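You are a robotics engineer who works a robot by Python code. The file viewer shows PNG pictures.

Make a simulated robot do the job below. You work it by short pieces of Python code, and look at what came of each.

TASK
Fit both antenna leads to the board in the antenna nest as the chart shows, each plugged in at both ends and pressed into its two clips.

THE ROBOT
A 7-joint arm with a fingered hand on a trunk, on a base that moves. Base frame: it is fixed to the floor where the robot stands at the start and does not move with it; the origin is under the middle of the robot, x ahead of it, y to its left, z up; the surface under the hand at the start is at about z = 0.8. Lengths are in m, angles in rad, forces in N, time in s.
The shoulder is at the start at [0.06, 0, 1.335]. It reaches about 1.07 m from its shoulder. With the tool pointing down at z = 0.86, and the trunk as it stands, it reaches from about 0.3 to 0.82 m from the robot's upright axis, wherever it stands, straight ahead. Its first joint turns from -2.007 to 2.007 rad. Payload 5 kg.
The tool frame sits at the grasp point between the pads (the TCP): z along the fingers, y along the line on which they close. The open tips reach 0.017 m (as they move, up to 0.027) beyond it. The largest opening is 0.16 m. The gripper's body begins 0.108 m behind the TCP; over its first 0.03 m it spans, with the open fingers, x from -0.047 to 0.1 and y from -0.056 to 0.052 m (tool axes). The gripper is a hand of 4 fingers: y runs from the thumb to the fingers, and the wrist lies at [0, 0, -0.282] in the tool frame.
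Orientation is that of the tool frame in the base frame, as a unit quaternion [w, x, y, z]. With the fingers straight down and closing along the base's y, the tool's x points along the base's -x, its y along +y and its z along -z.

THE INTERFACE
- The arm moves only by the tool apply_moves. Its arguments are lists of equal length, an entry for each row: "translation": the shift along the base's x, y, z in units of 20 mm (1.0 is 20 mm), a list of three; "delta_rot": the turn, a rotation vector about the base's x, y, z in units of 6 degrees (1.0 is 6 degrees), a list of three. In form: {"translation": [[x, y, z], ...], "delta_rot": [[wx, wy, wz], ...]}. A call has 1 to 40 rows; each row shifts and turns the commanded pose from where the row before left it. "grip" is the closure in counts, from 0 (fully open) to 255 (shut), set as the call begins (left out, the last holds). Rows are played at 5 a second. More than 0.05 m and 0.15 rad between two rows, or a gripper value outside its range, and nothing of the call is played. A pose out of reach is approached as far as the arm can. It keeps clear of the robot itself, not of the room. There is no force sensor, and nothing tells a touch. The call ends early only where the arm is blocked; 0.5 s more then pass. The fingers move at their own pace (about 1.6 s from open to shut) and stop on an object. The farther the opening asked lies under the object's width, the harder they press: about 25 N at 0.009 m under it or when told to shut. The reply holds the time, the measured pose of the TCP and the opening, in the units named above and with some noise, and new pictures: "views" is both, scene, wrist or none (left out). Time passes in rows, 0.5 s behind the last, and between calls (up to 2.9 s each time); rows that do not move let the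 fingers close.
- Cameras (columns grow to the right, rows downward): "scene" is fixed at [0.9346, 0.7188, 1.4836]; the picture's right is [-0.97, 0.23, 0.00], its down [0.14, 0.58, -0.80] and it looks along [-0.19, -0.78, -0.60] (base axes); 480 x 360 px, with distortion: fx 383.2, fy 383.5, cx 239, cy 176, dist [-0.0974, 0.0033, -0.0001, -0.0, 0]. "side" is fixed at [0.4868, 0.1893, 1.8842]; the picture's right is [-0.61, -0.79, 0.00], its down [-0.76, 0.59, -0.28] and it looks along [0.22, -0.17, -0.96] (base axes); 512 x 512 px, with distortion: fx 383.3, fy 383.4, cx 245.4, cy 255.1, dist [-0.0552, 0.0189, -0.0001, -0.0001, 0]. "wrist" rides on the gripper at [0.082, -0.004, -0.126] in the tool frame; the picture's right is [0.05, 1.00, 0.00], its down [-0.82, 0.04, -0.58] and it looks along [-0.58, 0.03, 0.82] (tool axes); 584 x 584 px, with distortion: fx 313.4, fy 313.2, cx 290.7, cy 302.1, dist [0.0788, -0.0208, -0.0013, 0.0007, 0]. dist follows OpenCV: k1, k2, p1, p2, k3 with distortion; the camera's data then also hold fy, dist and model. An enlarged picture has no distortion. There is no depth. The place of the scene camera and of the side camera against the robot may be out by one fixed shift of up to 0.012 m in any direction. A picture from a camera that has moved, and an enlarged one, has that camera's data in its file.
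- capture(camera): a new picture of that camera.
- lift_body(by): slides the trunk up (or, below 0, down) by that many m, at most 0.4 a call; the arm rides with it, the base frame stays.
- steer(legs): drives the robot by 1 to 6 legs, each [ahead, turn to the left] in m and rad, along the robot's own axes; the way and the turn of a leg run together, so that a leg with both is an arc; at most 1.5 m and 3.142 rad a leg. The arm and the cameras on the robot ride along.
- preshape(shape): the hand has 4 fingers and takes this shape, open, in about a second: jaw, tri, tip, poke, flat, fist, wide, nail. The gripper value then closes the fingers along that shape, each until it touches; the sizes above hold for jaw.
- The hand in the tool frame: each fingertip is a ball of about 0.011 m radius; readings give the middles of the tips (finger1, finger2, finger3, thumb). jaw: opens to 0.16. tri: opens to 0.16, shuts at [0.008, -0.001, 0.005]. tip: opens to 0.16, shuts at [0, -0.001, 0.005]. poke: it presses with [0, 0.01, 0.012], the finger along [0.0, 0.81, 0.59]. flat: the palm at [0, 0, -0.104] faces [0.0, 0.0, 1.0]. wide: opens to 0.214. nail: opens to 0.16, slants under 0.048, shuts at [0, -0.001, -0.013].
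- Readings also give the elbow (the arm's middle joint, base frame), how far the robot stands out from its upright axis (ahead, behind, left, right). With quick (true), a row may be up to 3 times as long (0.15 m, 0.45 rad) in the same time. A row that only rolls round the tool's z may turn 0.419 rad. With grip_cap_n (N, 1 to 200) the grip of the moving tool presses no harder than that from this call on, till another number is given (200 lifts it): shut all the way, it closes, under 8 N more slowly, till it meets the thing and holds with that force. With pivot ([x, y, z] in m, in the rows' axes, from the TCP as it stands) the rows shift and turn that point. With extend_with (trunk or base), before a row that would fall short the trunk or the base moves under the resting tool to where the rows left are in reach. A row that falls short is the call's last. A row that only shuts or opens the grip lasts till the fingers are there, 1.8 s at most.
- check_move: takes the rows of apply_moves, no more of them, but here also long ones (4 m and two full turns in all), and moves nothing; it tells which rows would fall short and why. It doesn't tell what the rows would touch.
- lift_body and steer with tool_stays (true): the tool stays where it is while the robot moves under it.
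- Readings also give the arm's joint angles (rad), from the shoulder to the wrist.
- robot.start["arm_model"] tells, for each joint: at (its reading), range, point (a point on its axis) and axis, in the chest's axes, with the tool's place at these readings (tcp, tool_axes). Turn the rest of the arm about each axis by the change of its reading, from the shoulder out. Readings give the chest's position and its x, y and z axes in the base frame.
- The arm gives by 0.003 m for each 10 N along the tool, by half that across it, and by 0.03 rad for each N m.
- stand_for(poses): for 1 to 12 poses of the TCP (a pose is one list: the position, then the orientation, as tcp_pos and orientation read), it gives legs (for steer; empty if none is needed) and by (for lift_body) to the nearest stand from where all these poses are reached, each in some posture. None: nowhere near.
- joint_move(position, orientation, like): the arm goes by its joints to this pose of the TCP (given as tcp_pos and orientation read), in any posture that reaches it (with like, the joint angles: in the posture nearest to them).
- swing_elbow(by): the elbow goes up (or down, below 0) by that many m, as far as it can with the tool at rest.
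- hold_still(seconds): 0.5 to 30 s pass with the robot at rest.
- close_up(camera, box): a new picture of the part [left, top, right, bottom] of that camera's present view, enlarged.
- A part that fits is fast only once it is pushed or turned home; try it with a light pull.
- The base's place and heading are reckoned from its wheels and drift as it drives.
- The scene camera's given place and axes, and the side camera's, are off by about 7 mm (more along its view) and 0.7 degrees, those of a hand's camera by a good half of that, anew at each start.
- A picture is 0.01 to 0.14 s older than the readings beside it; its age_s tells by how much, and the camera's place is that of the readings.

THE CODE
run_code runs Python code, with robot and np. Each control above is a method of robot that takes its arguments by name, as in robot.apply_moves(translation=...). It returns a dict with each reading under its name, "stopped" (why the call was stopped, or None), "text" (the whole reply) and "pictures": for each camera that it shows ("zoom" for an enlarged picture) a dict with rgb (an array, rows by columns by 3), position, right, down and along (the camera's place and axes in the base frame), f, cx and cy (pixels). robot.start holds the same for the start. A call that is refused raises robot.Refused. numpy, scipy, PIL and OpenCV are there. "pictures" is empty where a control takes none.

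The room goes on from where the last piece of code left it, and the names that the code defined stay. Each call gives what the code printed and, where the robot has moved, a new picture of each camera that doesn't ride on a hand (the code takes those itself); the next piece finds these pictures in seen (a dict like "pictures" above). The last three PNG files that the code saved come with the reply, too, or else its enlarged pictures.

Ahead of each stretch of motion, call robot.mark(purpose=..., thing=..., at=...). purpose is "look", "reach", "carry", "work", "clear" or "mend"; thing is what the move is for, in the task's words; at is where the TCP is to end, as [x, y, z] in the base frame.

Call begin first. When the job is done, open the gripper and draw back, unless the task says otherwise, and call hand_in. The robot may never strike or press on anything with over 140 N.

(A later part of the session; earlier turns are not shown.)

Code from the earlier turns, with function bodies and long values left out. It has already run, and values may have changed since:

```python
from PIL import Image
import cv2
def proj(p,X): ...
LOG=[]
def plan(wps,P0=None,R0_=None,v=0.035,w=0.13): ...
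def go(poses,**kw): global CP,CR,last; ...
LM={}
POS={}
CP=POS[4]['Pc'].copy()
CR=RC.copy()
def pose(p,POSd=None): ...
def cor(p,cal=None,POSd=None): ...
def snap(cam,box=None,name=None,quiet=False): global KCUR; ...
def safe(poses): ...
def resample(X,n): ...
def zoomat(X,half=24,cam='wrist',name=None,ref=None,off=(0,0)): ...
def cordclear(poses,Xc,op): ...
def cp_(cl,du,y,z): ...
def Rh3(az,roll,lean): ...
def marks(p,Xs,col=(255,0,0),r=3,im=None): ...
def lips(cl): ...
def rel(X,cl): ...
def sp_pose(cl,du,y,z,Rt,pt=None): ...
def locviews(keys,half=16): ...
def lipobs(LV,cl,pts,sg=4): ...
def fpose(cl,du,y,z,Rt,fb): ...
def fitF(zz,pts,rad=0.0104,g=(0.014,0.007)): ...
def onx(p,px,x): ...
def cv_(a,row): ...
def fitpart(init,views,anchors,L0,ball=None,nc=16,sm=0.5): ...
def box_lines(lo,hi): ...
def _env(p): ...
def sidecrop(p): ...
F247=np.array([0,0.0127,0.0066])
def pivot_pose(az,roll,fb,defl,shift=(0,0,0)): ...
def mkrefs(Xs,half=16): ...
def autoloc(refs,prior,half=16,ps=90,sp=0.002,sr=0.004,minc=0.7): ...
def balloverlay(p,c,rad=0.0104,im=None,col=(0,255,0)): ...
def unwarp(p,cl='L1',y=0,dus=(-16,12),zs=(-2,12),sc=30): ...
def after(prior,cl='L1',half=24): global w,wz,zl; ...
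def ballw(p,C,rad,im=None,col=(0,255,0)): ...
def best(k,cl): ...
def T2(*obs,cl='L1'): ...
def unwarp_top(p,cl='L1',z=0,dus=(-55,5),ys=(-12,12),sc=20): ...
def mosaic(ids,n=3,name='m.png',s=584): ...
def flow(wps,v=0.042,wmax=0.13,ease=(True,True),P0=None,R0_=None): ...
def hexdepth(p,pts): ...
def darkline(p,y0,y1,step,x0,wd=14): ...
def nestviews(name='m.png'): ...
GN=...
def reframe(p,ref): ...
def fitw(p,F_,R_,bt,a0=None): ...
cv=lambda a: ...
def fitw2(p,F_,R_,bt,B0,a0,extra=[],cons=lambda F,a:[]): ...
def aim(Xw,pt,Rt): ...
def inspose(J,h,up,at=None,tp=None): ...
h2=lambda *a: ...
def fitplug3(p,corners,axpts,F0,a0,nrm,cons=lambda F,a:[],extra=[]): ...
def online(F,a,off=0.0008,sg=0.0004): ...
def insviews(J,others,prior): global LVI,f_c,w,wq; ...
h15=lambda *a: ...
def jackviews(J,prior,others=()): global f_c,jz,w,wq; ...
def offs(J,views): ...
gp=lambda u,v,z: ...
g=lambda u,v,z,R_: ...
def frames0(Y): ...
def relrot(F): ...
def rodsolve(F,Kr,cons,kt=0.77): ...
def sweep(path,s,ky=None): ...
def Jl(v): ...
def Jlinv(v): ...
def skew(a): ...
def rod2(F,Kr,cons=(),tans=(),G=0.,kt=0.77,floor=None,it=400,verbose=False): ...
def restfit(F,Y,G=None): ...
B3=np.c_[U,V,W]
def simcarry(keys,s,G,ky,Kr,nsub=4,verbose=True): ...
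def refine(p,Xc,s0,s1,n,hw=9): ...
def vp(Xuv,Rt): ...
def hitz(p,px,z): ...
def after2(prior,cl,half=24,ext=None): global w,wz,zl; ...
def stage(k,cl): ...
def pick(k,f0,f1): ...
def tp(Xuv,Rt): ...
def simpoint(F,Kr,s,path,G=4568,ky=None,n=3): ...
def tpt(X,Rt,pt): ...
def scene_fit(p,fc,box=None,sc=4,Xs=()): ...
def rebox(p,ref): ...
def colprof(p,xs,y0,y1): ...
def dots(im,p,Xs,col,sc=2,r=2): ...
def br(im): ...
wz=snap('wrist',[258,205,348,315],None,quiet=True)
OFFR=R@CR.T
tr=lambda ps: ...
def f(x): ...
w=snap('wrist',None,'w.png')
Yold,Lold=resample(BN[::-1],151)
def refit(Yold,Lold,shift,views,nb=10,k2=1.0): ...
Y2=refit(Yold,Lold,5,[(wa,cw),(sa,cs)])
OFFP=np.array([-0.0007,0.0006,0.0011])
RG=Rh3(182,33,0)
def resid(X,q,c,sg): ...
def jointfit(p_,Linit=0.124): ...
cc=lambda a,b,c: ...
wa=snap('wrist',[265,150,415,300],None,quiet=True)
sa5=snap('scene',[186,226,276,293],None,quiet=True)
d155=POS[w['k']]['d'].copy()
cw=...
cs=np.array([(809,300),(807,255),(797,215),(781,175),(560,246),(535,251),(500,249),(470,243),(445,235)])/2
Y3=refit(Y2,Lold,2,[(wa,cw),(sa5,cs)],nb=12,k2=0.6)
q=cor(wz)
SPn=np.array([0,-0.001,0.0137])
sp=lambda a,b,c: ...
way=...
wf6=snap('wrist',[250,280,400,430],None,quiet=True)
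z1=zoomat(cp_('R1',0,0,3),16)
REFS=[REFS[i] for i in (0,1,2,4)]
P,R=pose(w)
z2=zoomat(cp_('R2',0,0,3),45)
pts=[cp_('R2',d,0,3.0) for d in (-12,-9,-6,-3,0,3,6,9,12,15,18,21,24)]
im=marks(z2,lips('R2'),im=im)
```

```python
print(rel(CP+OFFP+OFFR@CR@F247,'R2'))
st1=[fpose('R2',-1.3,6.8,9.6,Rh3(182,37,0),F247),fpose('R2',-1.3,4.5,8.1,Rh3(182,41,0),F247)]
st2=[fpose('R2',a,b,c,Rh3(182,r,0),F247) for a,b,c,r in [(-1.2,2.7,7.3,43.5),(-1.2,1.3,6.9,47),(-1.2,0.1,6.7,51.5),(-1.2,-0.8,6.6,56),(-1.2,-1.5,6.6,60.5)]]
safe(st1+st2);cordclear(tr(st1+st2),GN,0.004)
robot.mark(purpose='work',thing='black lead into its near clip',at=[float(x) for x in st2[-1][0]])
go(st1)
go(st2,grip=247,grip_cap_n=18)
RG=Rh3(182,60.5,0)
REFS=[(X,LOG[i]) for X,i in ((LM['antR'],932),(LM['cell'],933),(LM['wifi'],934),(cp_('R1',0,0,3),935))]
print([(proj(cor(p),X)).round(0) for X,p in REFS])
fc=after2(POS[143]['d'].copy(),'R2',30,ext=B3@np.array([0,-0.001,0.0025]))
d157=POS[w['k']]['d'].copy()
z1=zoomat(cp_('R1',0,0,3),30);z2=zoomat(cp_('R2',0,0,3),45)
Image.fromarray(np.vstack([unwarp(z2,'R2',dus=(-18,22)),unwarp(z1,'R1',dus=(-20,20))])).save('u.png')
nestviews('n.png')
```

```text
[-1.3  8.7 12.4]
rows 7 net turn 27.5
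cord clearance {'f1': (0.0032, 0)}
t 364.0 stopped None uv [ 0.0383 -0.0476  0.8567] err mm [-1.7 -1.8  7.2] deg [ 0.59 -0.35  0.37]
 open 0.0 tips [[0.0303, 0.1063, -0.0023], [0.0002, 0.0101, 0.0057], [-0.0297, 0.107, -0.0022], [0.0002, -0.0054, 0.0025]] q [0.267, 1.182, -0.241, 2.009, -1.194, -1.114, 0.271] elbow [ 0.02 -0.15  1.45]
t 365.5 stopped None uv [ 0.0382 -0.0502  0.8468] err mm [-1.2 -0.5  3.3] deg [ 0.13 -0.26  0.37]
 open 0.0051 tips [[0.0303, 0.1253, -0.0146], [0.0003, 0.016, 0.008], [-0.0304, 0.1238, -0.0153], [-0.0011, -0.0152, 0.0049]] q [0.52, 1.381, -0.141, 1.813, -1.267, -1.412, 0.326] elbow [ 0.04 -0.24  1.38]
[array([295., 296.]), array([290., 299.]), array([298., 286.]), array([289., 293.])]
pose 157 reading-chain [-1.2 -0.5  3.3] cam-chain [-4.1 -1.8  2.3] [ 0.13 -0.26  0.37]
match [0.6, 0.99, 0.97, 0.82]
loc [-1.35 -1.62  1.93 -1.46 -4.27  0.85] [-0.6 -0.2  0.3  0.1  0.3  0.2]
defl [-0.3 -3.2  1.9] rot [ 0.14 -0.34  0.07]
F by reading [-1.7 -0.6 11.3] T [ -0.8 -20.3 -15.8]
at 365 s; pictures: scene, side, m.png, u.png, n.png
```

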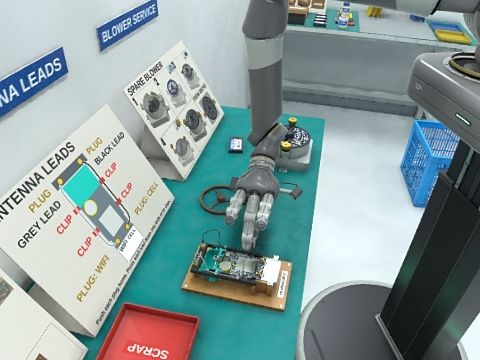

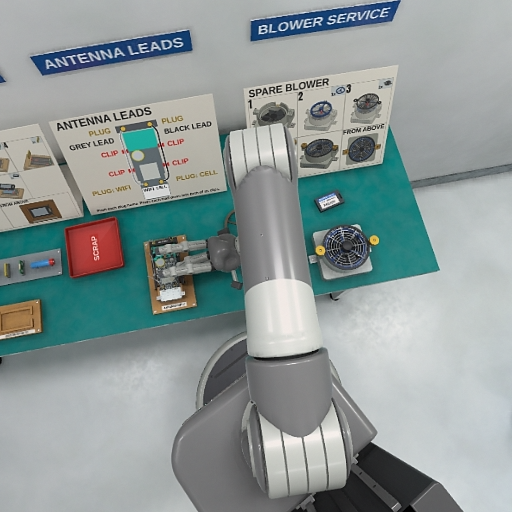

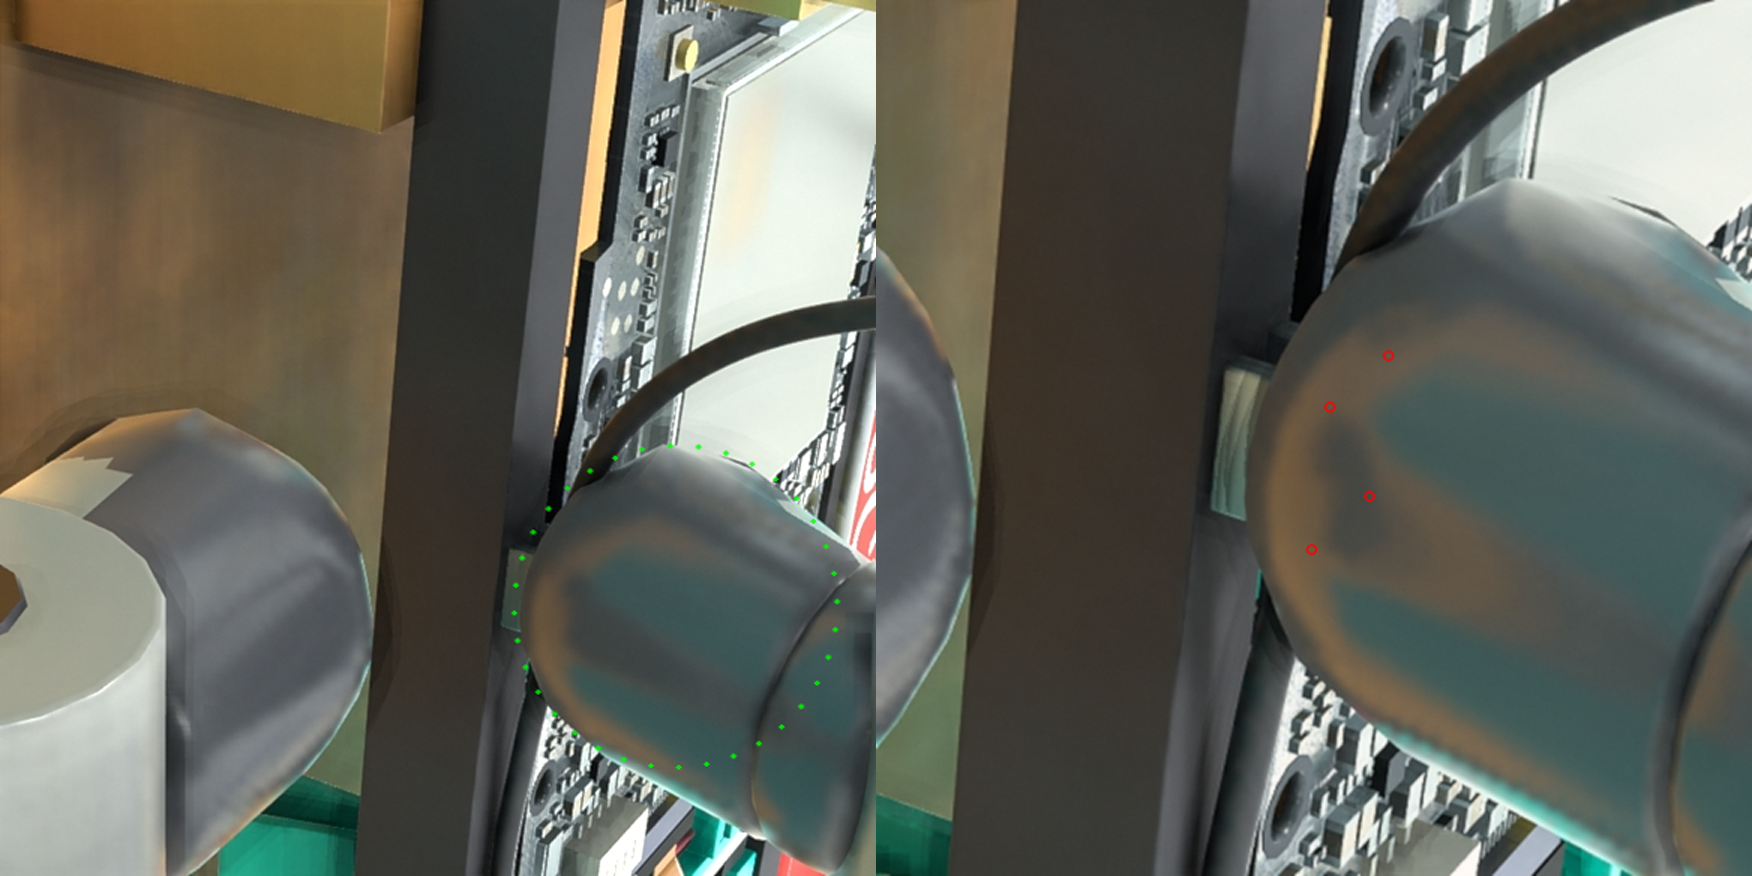

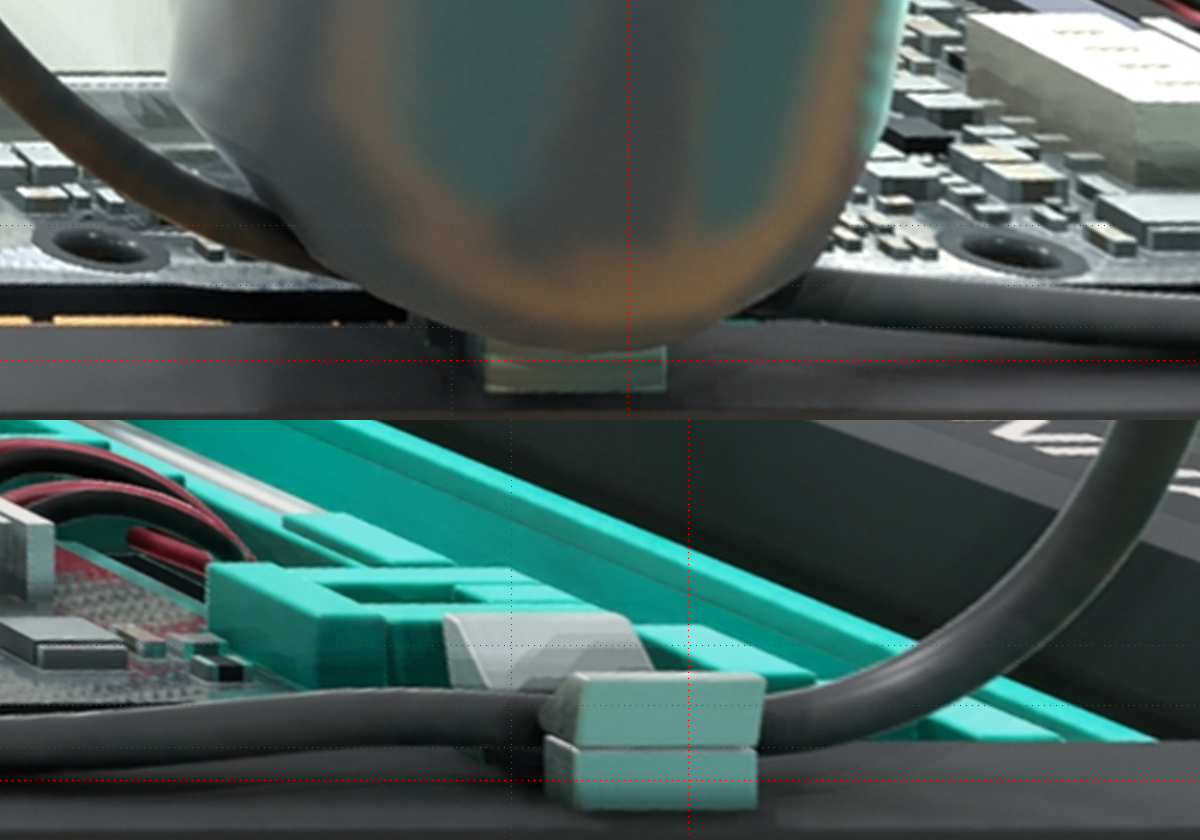

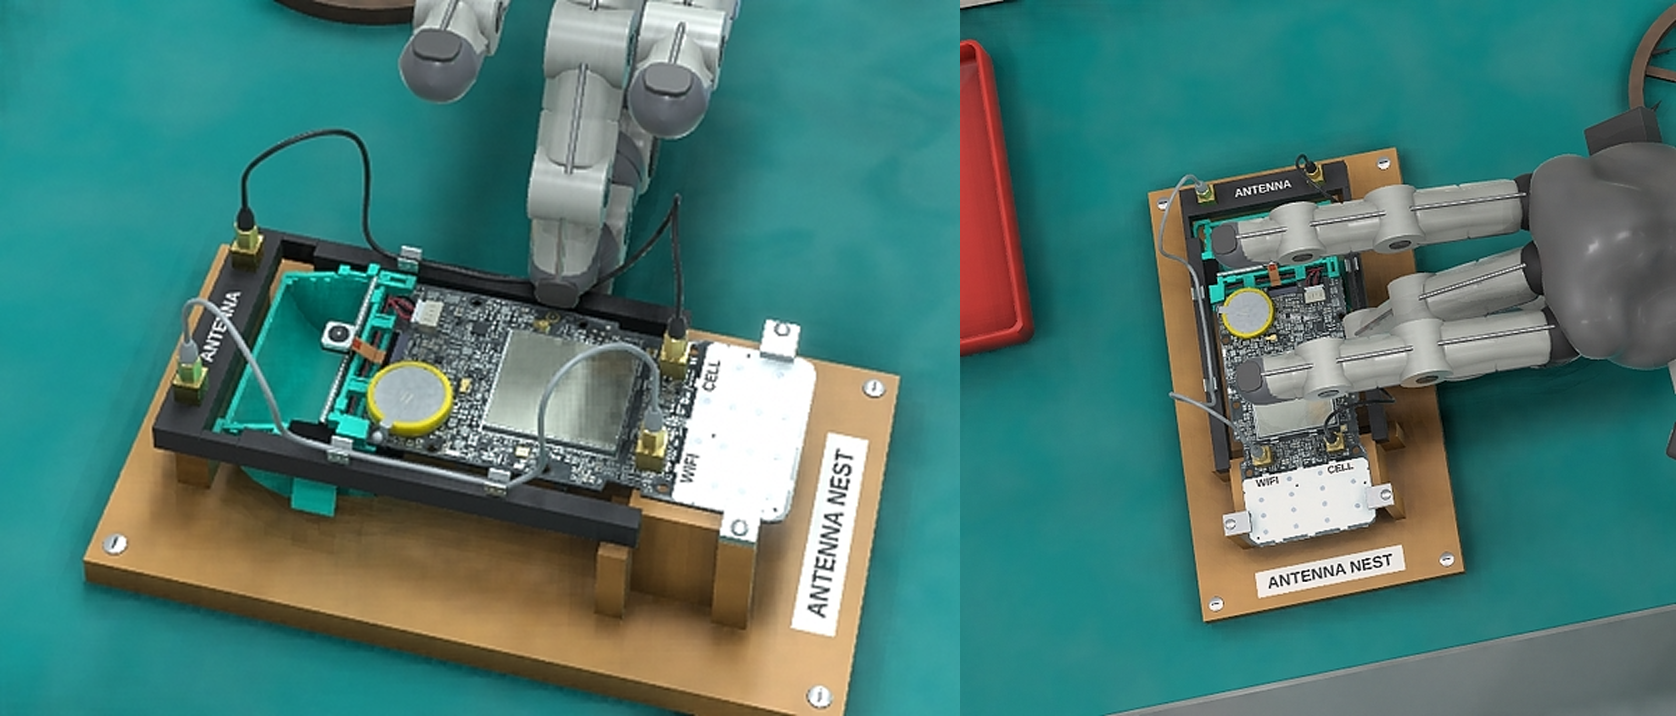

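```python
wn=snap('wrist',[285,130,455,300],None,quiet=True);wf7=snap('wrist',[270,290,410,430],None,quiet=True)
sn7=snap('scene',[232,228,268,264],None,quiet=True);sf7=snap('scene',[196,226,244,262],None,quiet=True)
bn7=snap('side',[165,262,197,294],None,quiet=True);bf7=snap('side',[160,228,192,260],None,quiet=True)
Image.fromarray(np.hstack([cv2.resize(p['rgb'],None,fx=1.5,fy=1.5,interpolation=cv2.INTER_CUBIC) for p in (wn,wf7)])).save('a1.png')
Image.fromarray(np.hstack([cv2.resize(p['rgb'][:358],None,fx=1.8,fy=1.8,interpolation=cv2.INTER_CUBIC) for p in (sn7,sf7)])).save('a2.png')
Image.fromarray(np.hstack([cv2.resize(p['rgb'],None,fx=1.5,fy=1.5,interpolation=cv2.INTER_CUBIC) for p in (bn7,bf7)])).save('a3.png')
```

```text
at 365 s; pictures: a1.png, a2.png, a3.png
```

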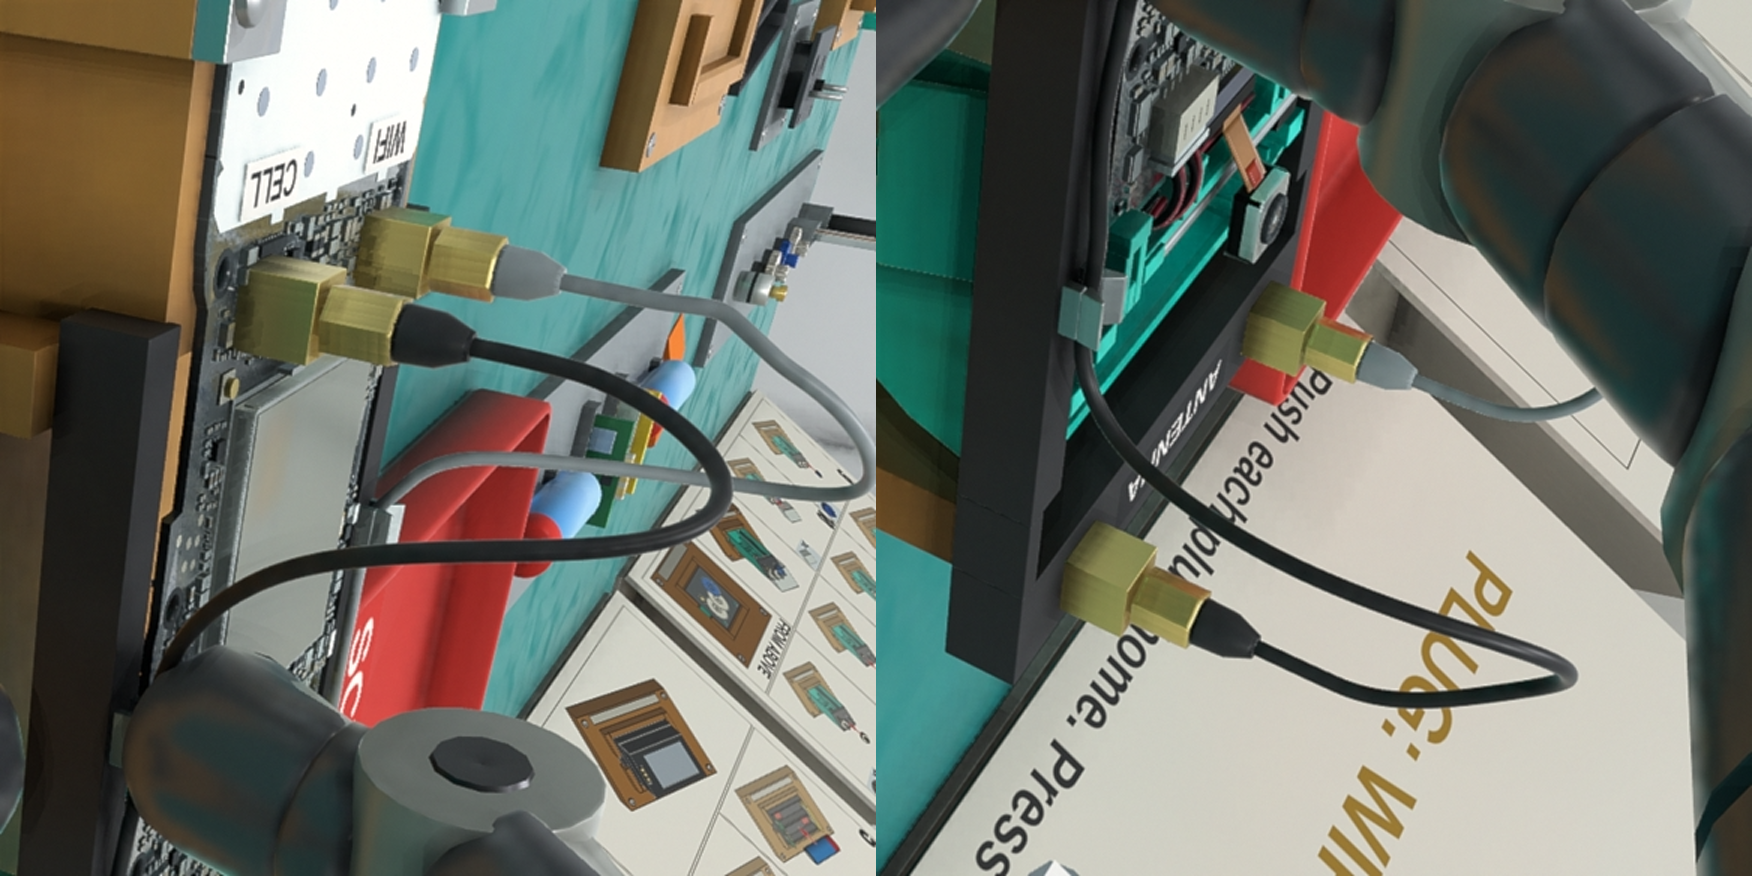

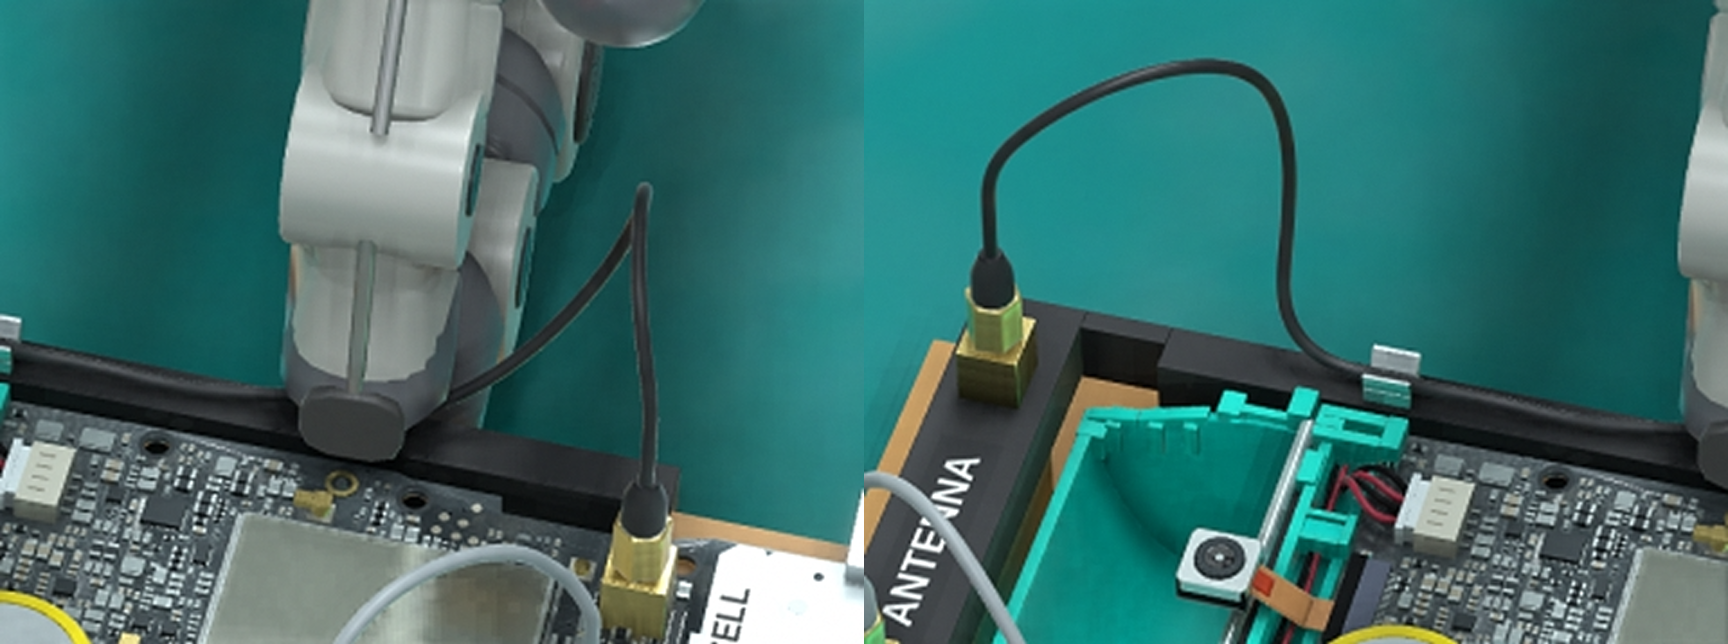

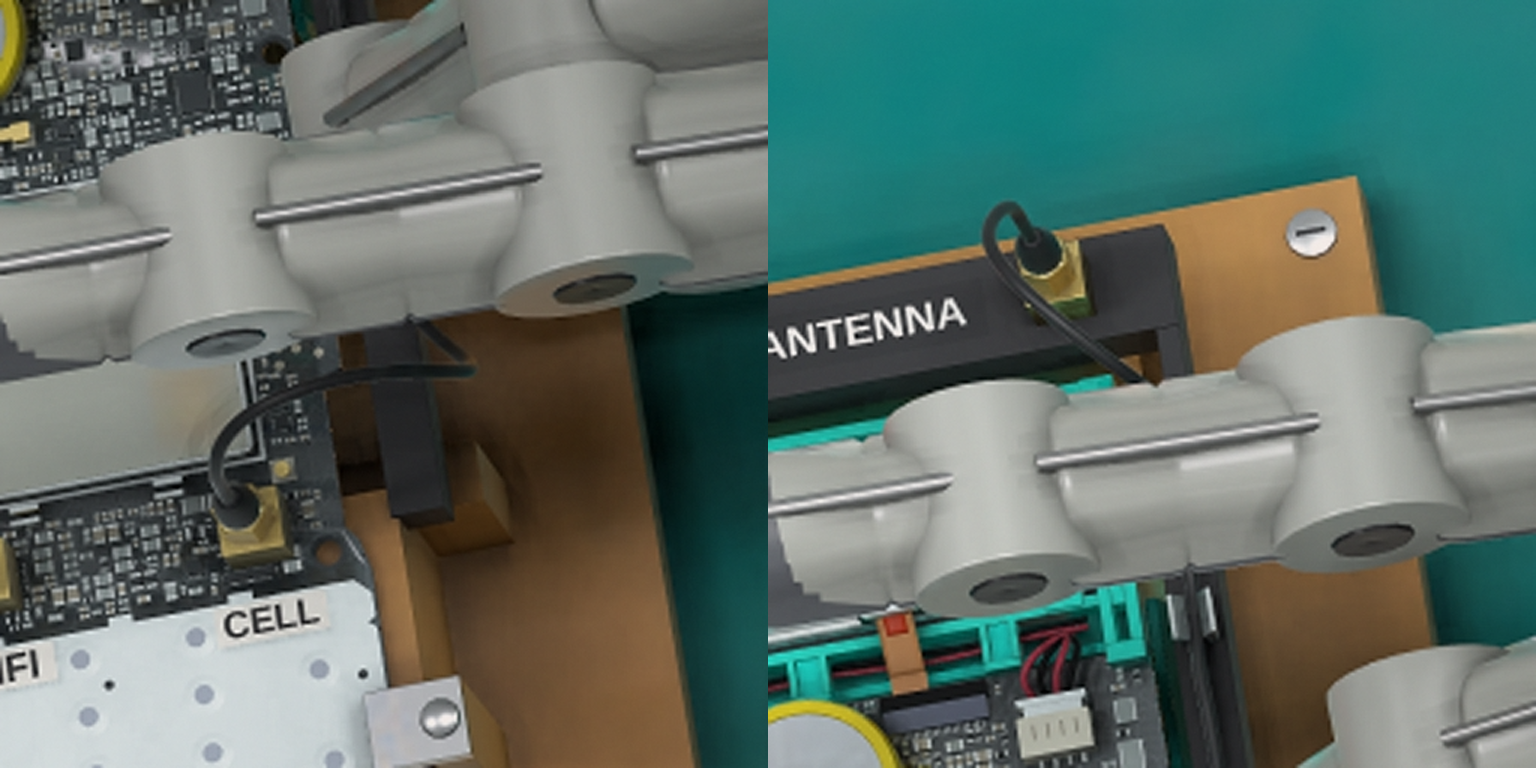

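```python
cwn=np.array([(485,349),(530,356),(580,371),(630,393),(675,423),(708,458),(722,490),(708,522),(670,540),(620,547),(550,550),(480,551),(400,553),(330,561),(280,572),(235,595),(195,628),(172,655)])/1.5
csn=np.array([(651,475),(650,420),(646,360),(641,300),(642,240),(645,195),(628,238),(600,275),(565,315),(525,352),(490,378),(460,394)])/1.8
cbn=np.array([(226,492),(217,465),(226,432),(255,410),(300,390),(350,376),(410,371),(455,372),(455,355),(435,337),(418,323)])/1.5
cwf=(np.array([(1265,652),(1300,670),(1345,690),(1400,699),(1460,698),(1520,692),(1560,685),(1570,676),(1550,660),(1500,641),(1430,620),(1360,596),(1290,564),(1220,523),(1165,485),(1120,443),(1094,400),(1085,365)])-[876,0])/1.5
csf=(np.array([(990,245),(989,200),(1000,158),(1035,124),(1085,98),(1140,76),(1200,66),(1245,72),(1275,102),(1288,150),(1288,220),(1284,280),(1294,330),(1325,360),(1360,374)])-[864,0])/1.8
cbf=(np.array([(1025,228),(1012,208),(995,216),(990,245),(1008,277),(1040,305),(1080,337),(1120,368)])-[768,0])/1.5
init=[cp_('R2',*x) for x in [(-39,19.5,21),(-39,19,35),(-35,10,47),(-31,-5,45),(-28,-14,30),(-22,-10,16),(-12,-3,7),(0,0,2.5)]]
N7=fitpart(init,[(wn,cwn),(sn7,csn),(bn7,cbn)],[(0,cp_('R2',-39,19.5,21),0.0007),(1,cp_('R2',0,0,2.5),0.0002)],0.105,nc=18)
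init=[cp_('R1',*x) for x in [(47.4,10.5,22),(48,10.5,35),(43,10,50),(30,2,52),(21,-7,40),(17,-8,22),(12,-3,7),(0,0,1.8)]]
F7=fitpart(init,[(wf7,cwf),(sf7,csf),(bf7,cbf)],[(0,cp_('R1',47.4,10.5,22),0.0007),(1,cp_('R1',0,0,1.8),0.0002)],0.115,nc=20)
for F,cl in ((N7,'R2'),(F7,'R1')):
    Y,Ln=resample(F[::-1],300);print([tuple(rel(Y[int(round(s/Ln/1e3*299))],cl).tolist()) for s in range(0,int(Ln*1e3),5)])
Image.fromarray(np.vstack([np.hstack([cv2.resize(marks(p,F[::8],r=2),(560,560)) for p in ps_]) for F,ps_ in((N7,(wn,sn7,bn7)),(F7,(wf7,sf7,bf7)))])).save('m.png')
```

```text
rms 0.33 length 0.1084
rms 0.43 length 0.1167
[(-0.0, -0.0, 2.5), (-5.1, -0.3, 3.0), (-9.8, -1.2, 4.7), (-13.8, -2.5, 6.8), (-17.6, -4.4, 9.5), (-21.0, -6.5, 12.6), (-24.1, -8.6, 16.0), (-26.9, -10.3, 19.9), (-29.0, -11.3, 24.0), (-30.7, -11.5, 28.8), (-31.9, -10.8, 33.6), (-32.7, -9.1, 38.4), (-33.1, -6.7, 42.3), (-33.4, -3.0, 45.8), (-33.9, 1.5, 48.0), (-34.6, 6.5, 48.3), (-35.6, 11.2, 46.7), (-36.7, 14.7, 43.7), (-37.9, 17.2, 39.5), (-38.9, 18.6, 34.8), (-39.4, 19.2, 29.7), (-39.4, 19.2, 24.7)]
[(0.0, -0.0, 1.8), (5.0, 0.6, 1.5), (9.7, -0.3, 3.2), (12.8, -1.5, 6.4), (14.5, -2.9, 10.9), (14.9, -4.2, 15.8), (14.8, -5.4, 20.7), (14.7, -6.2, 25.7), (14.7, -6.6, 30.7), (15.0, -6.2, 35.4), (15.5, -5.1, 40.3), (16.6, -3.3, 44.9), (18.5, -0.8, 48.9), (21.2, 2.1, 52.1), (24.4, 4.9, 53.9), (28.5, 7.9, 54.3), (32.8, 10.2, 53.1), (36.8, 11.5, 50.4), (40.4, 11.9, 46.8), (43.1, 11.5, 43.0), (45.4, 10.9, 38.5), (46.8, 10.4, 33.7), (47.4, 10.4, 28.7), (47.3, 10.6, 23.6)]
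at 365 s; pictures: m.png
```

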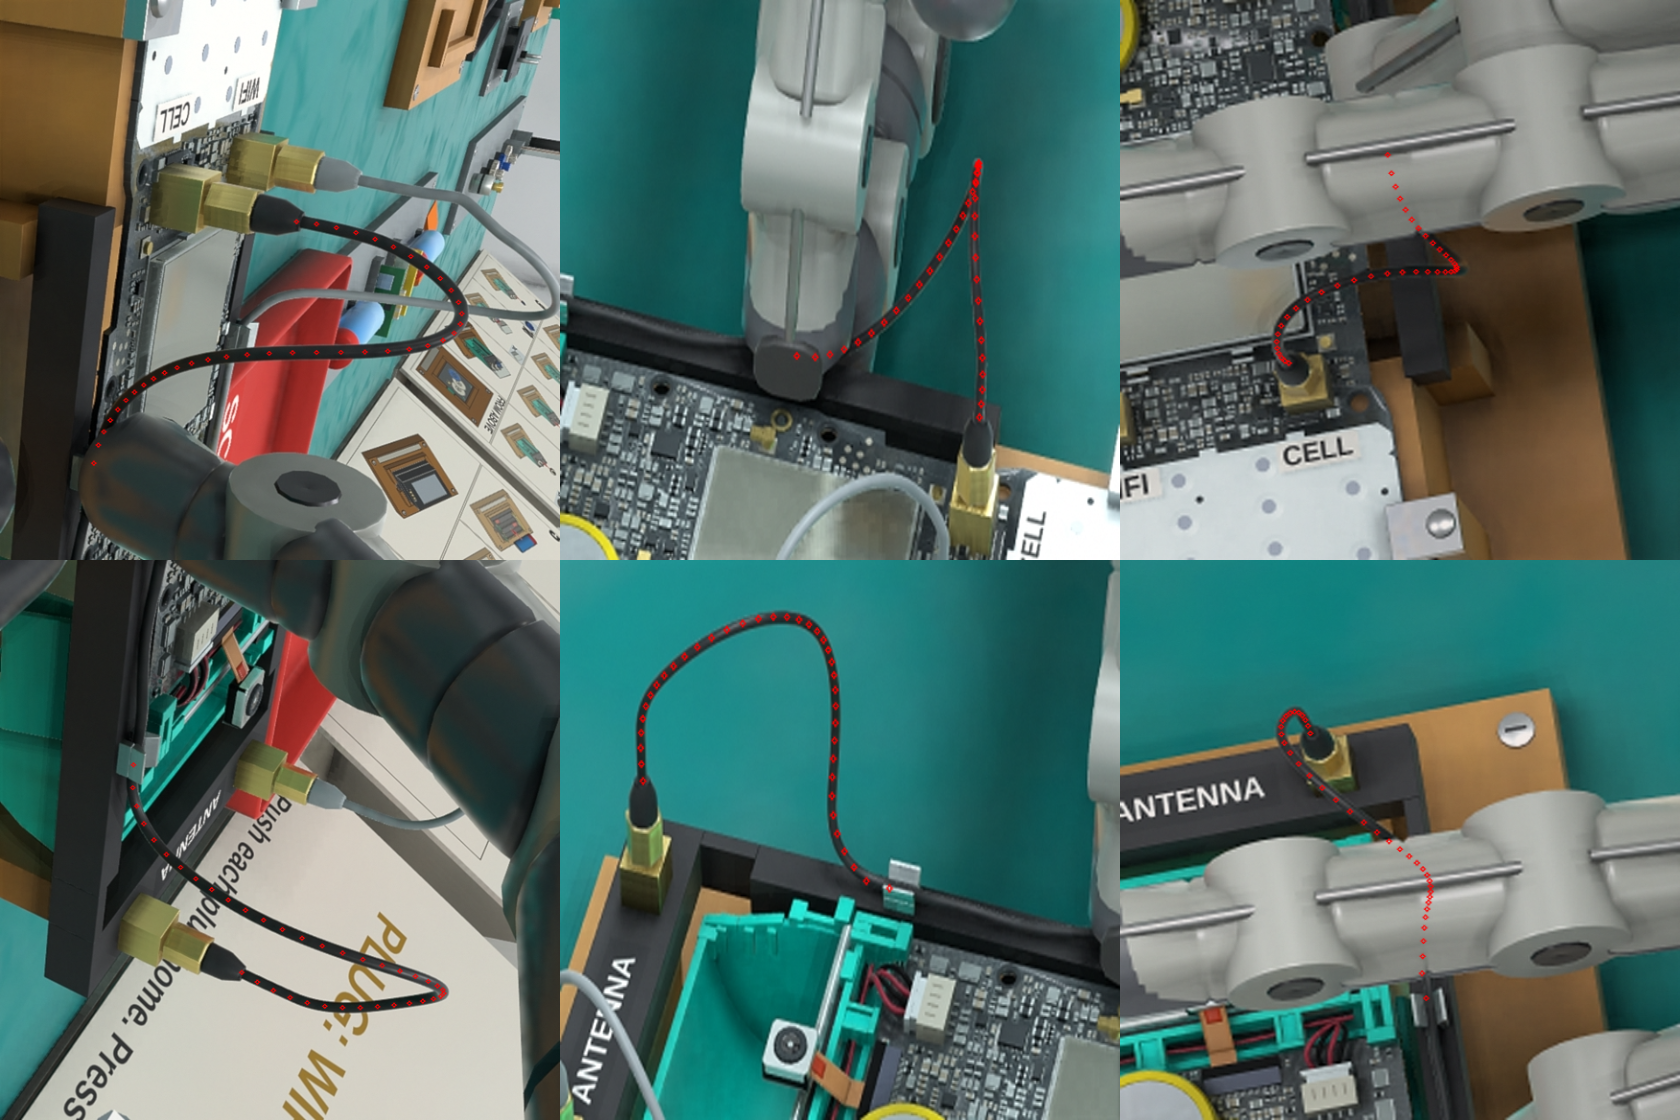

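```python
REFS=mkrefs([LM['antR'],LM['cell'],LM['wifi'],cp_('R1',-2,8,3),cp_('R2',-20,-35,-37)])
ps=plan([fpose('R2',-6.2,-1.3,6.2,RG,F247)],v=0.00085)
safe(ps)
robot.mark(purpose='work',thing='black lead into its near clip',at=[float(x) for x in ps[-1][0]])
go(ps,grip_cap_n=20)
def lookR(prior,ext):
    global z1,z2,fc
    fc=after2(prior,'R2',30,ext=B3@np.array(ext)*1e-3)
    z1=zoomat(cp_('R1',0,0,3),30);z2=zoomat(cp_('R2',0,0,3),45)
    Image.fromarray(np.vstack([unwarp(z2,'R2',dus=(-18,22)),unwarp(z1,'R1',dus=(-20,20))])).save('u.png')
lookR(d157,[0.5,-2,2.2]);d158=POS[w['k']]['d'].copy()
```

```text
rows 6 net turn 0.0
t 367.2 stopped None uv [ 0.031  -0.0486  0.8472] err mm [-2.5  1.8  4.1] deg [ 0.3  -0.38  0.74]
 open 0.0045 tips [[0.0303, 0.1253, -0.0146], [-0.0002, 0.0141, 0.0067], [-0.0304, 0.1238, -0.0153], [-0.0011, -0.0152, 0.0049]] q [0.518, 1.381, -0.14, 1.827, -1.264, -1.41, 0.309] elbow [ 0.04 -0.24  1.37]
pose 158 reading-chain [-2.5  1.8  4.1] cam-chain [-3.8  1.7  2.8] [ 0.3  -0.38  0.74]
match [0.61, 0.96, 0.94, 0.92, 0.99]
loc [  0.44  -1.86   4.45 -24.9   14.07  62.31] [  1.7 -18.7   5.    6.  -13.6  -3.4   4.8  14.9]
defl [ 0.7 -1.6  4.7] rot [-1.43 -0.01  3.77]
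F by reading [-6.5 -0.7 12.3] T [ -4.7 -19.  -13.3]
at 367 s; pictures: scene, side, m.png, u.png
```

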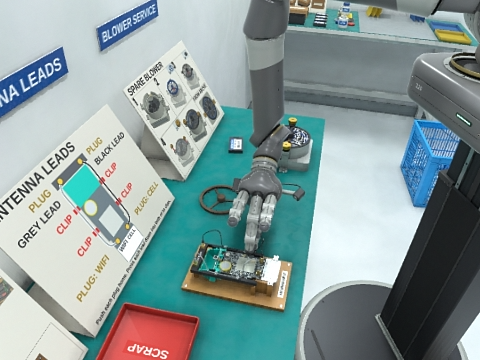

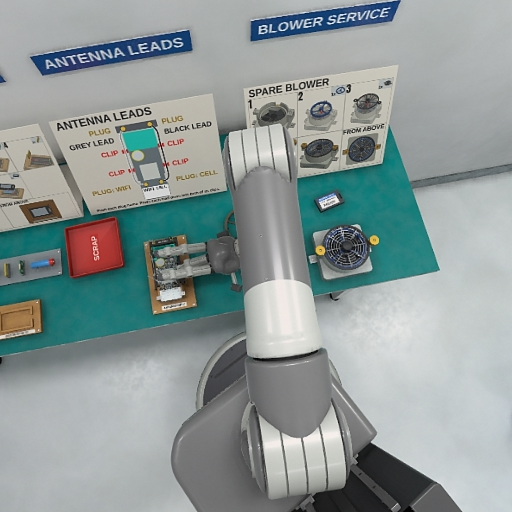

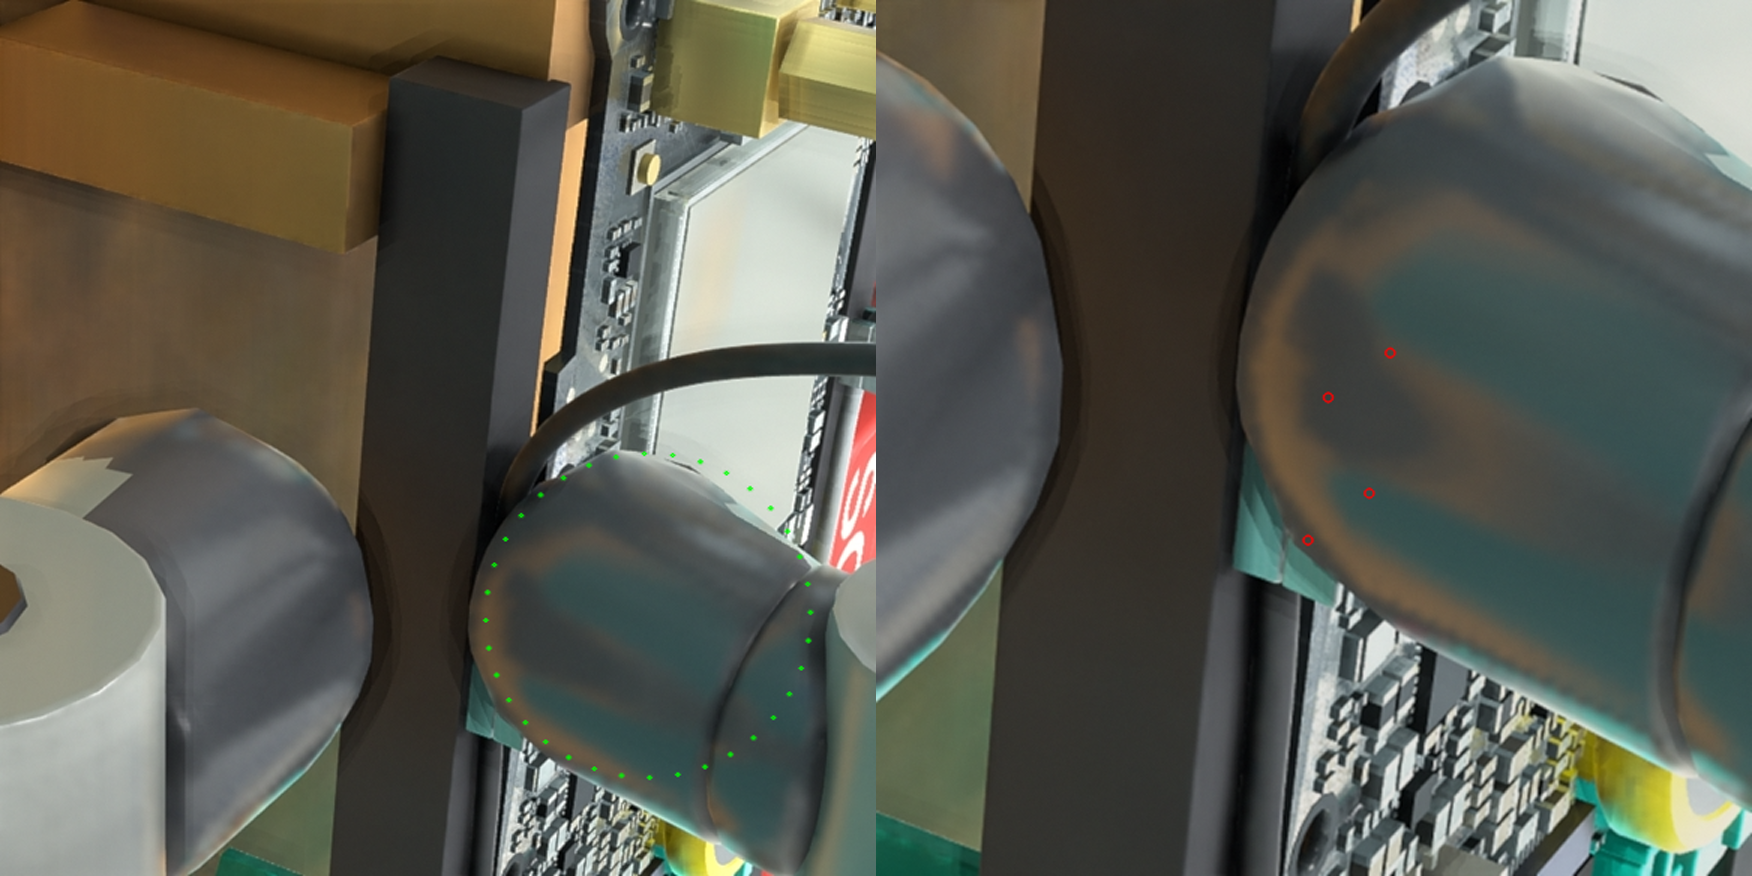

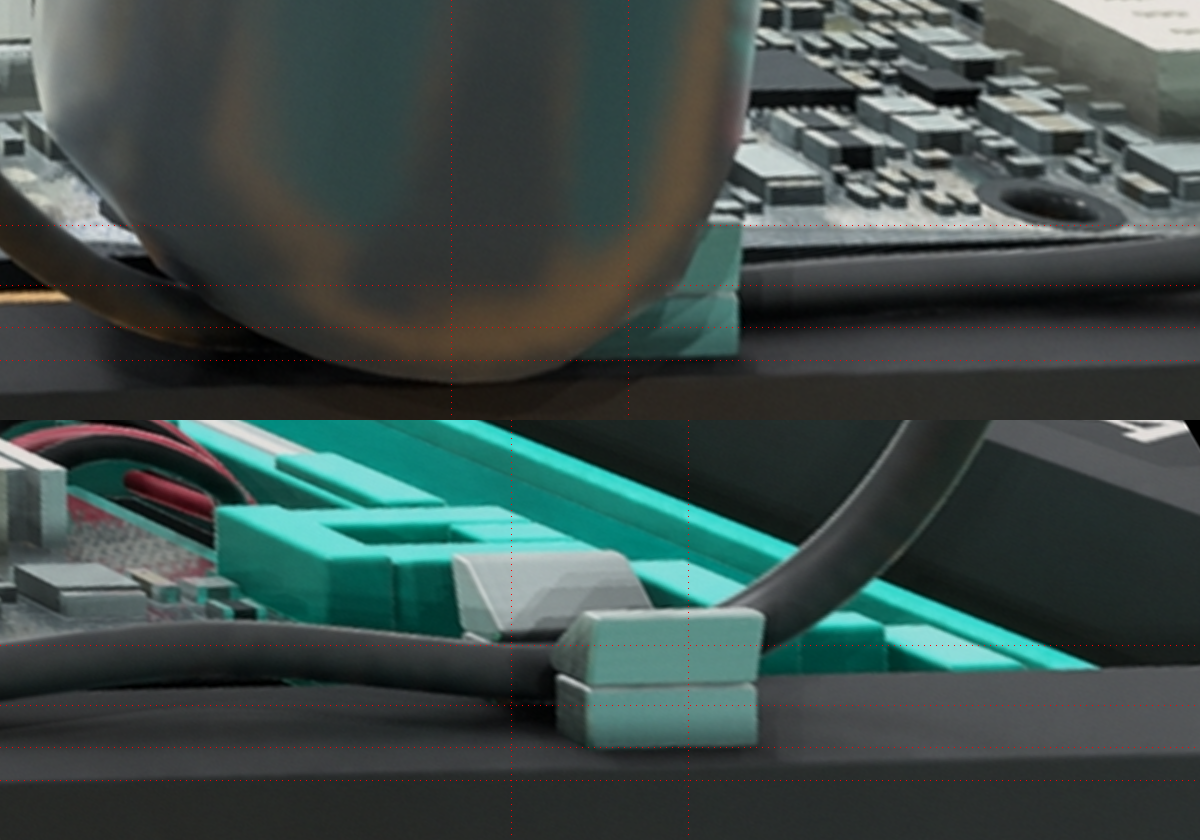

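```python
REFS=REFS[:4]
lookR(d157,[-0.5,-1,2.2]);d158=POS[w['k']]['d'].copy()
z1b=zoomat(cp_('R1',2,0,3),16);sr1=snap('scene',[210,244,234,262],None,quiet=True)
Image.fromarray(np.hstack([cv2.resize(marks(z1b,lips('R1')),(716,716),interpolation=cv2.INTER_CUBIC),cv2.resize(sr1['rgb'],None,fx=2,fy=2,interpolation=cv2.INTER_CUBIC)[:716]])).save('a1.png')
```

```text
match [0.61, 0.96, 0.94, 0.92]
loc [-1.96  0.26  2.61 -2.35 -6.02 -0.06] [-0.1 -0.3 -0.   0.3  0.1  0.1]
defl [-2.4 -0.8  2.9] rot [ 0.24 -0.46  0.2 ]
F by reading [-8.8 -0.2 10.9] T [ -7.9 -17.8 -15.2]
at 367 s; pictures: m.png, u.png, a1.png
```

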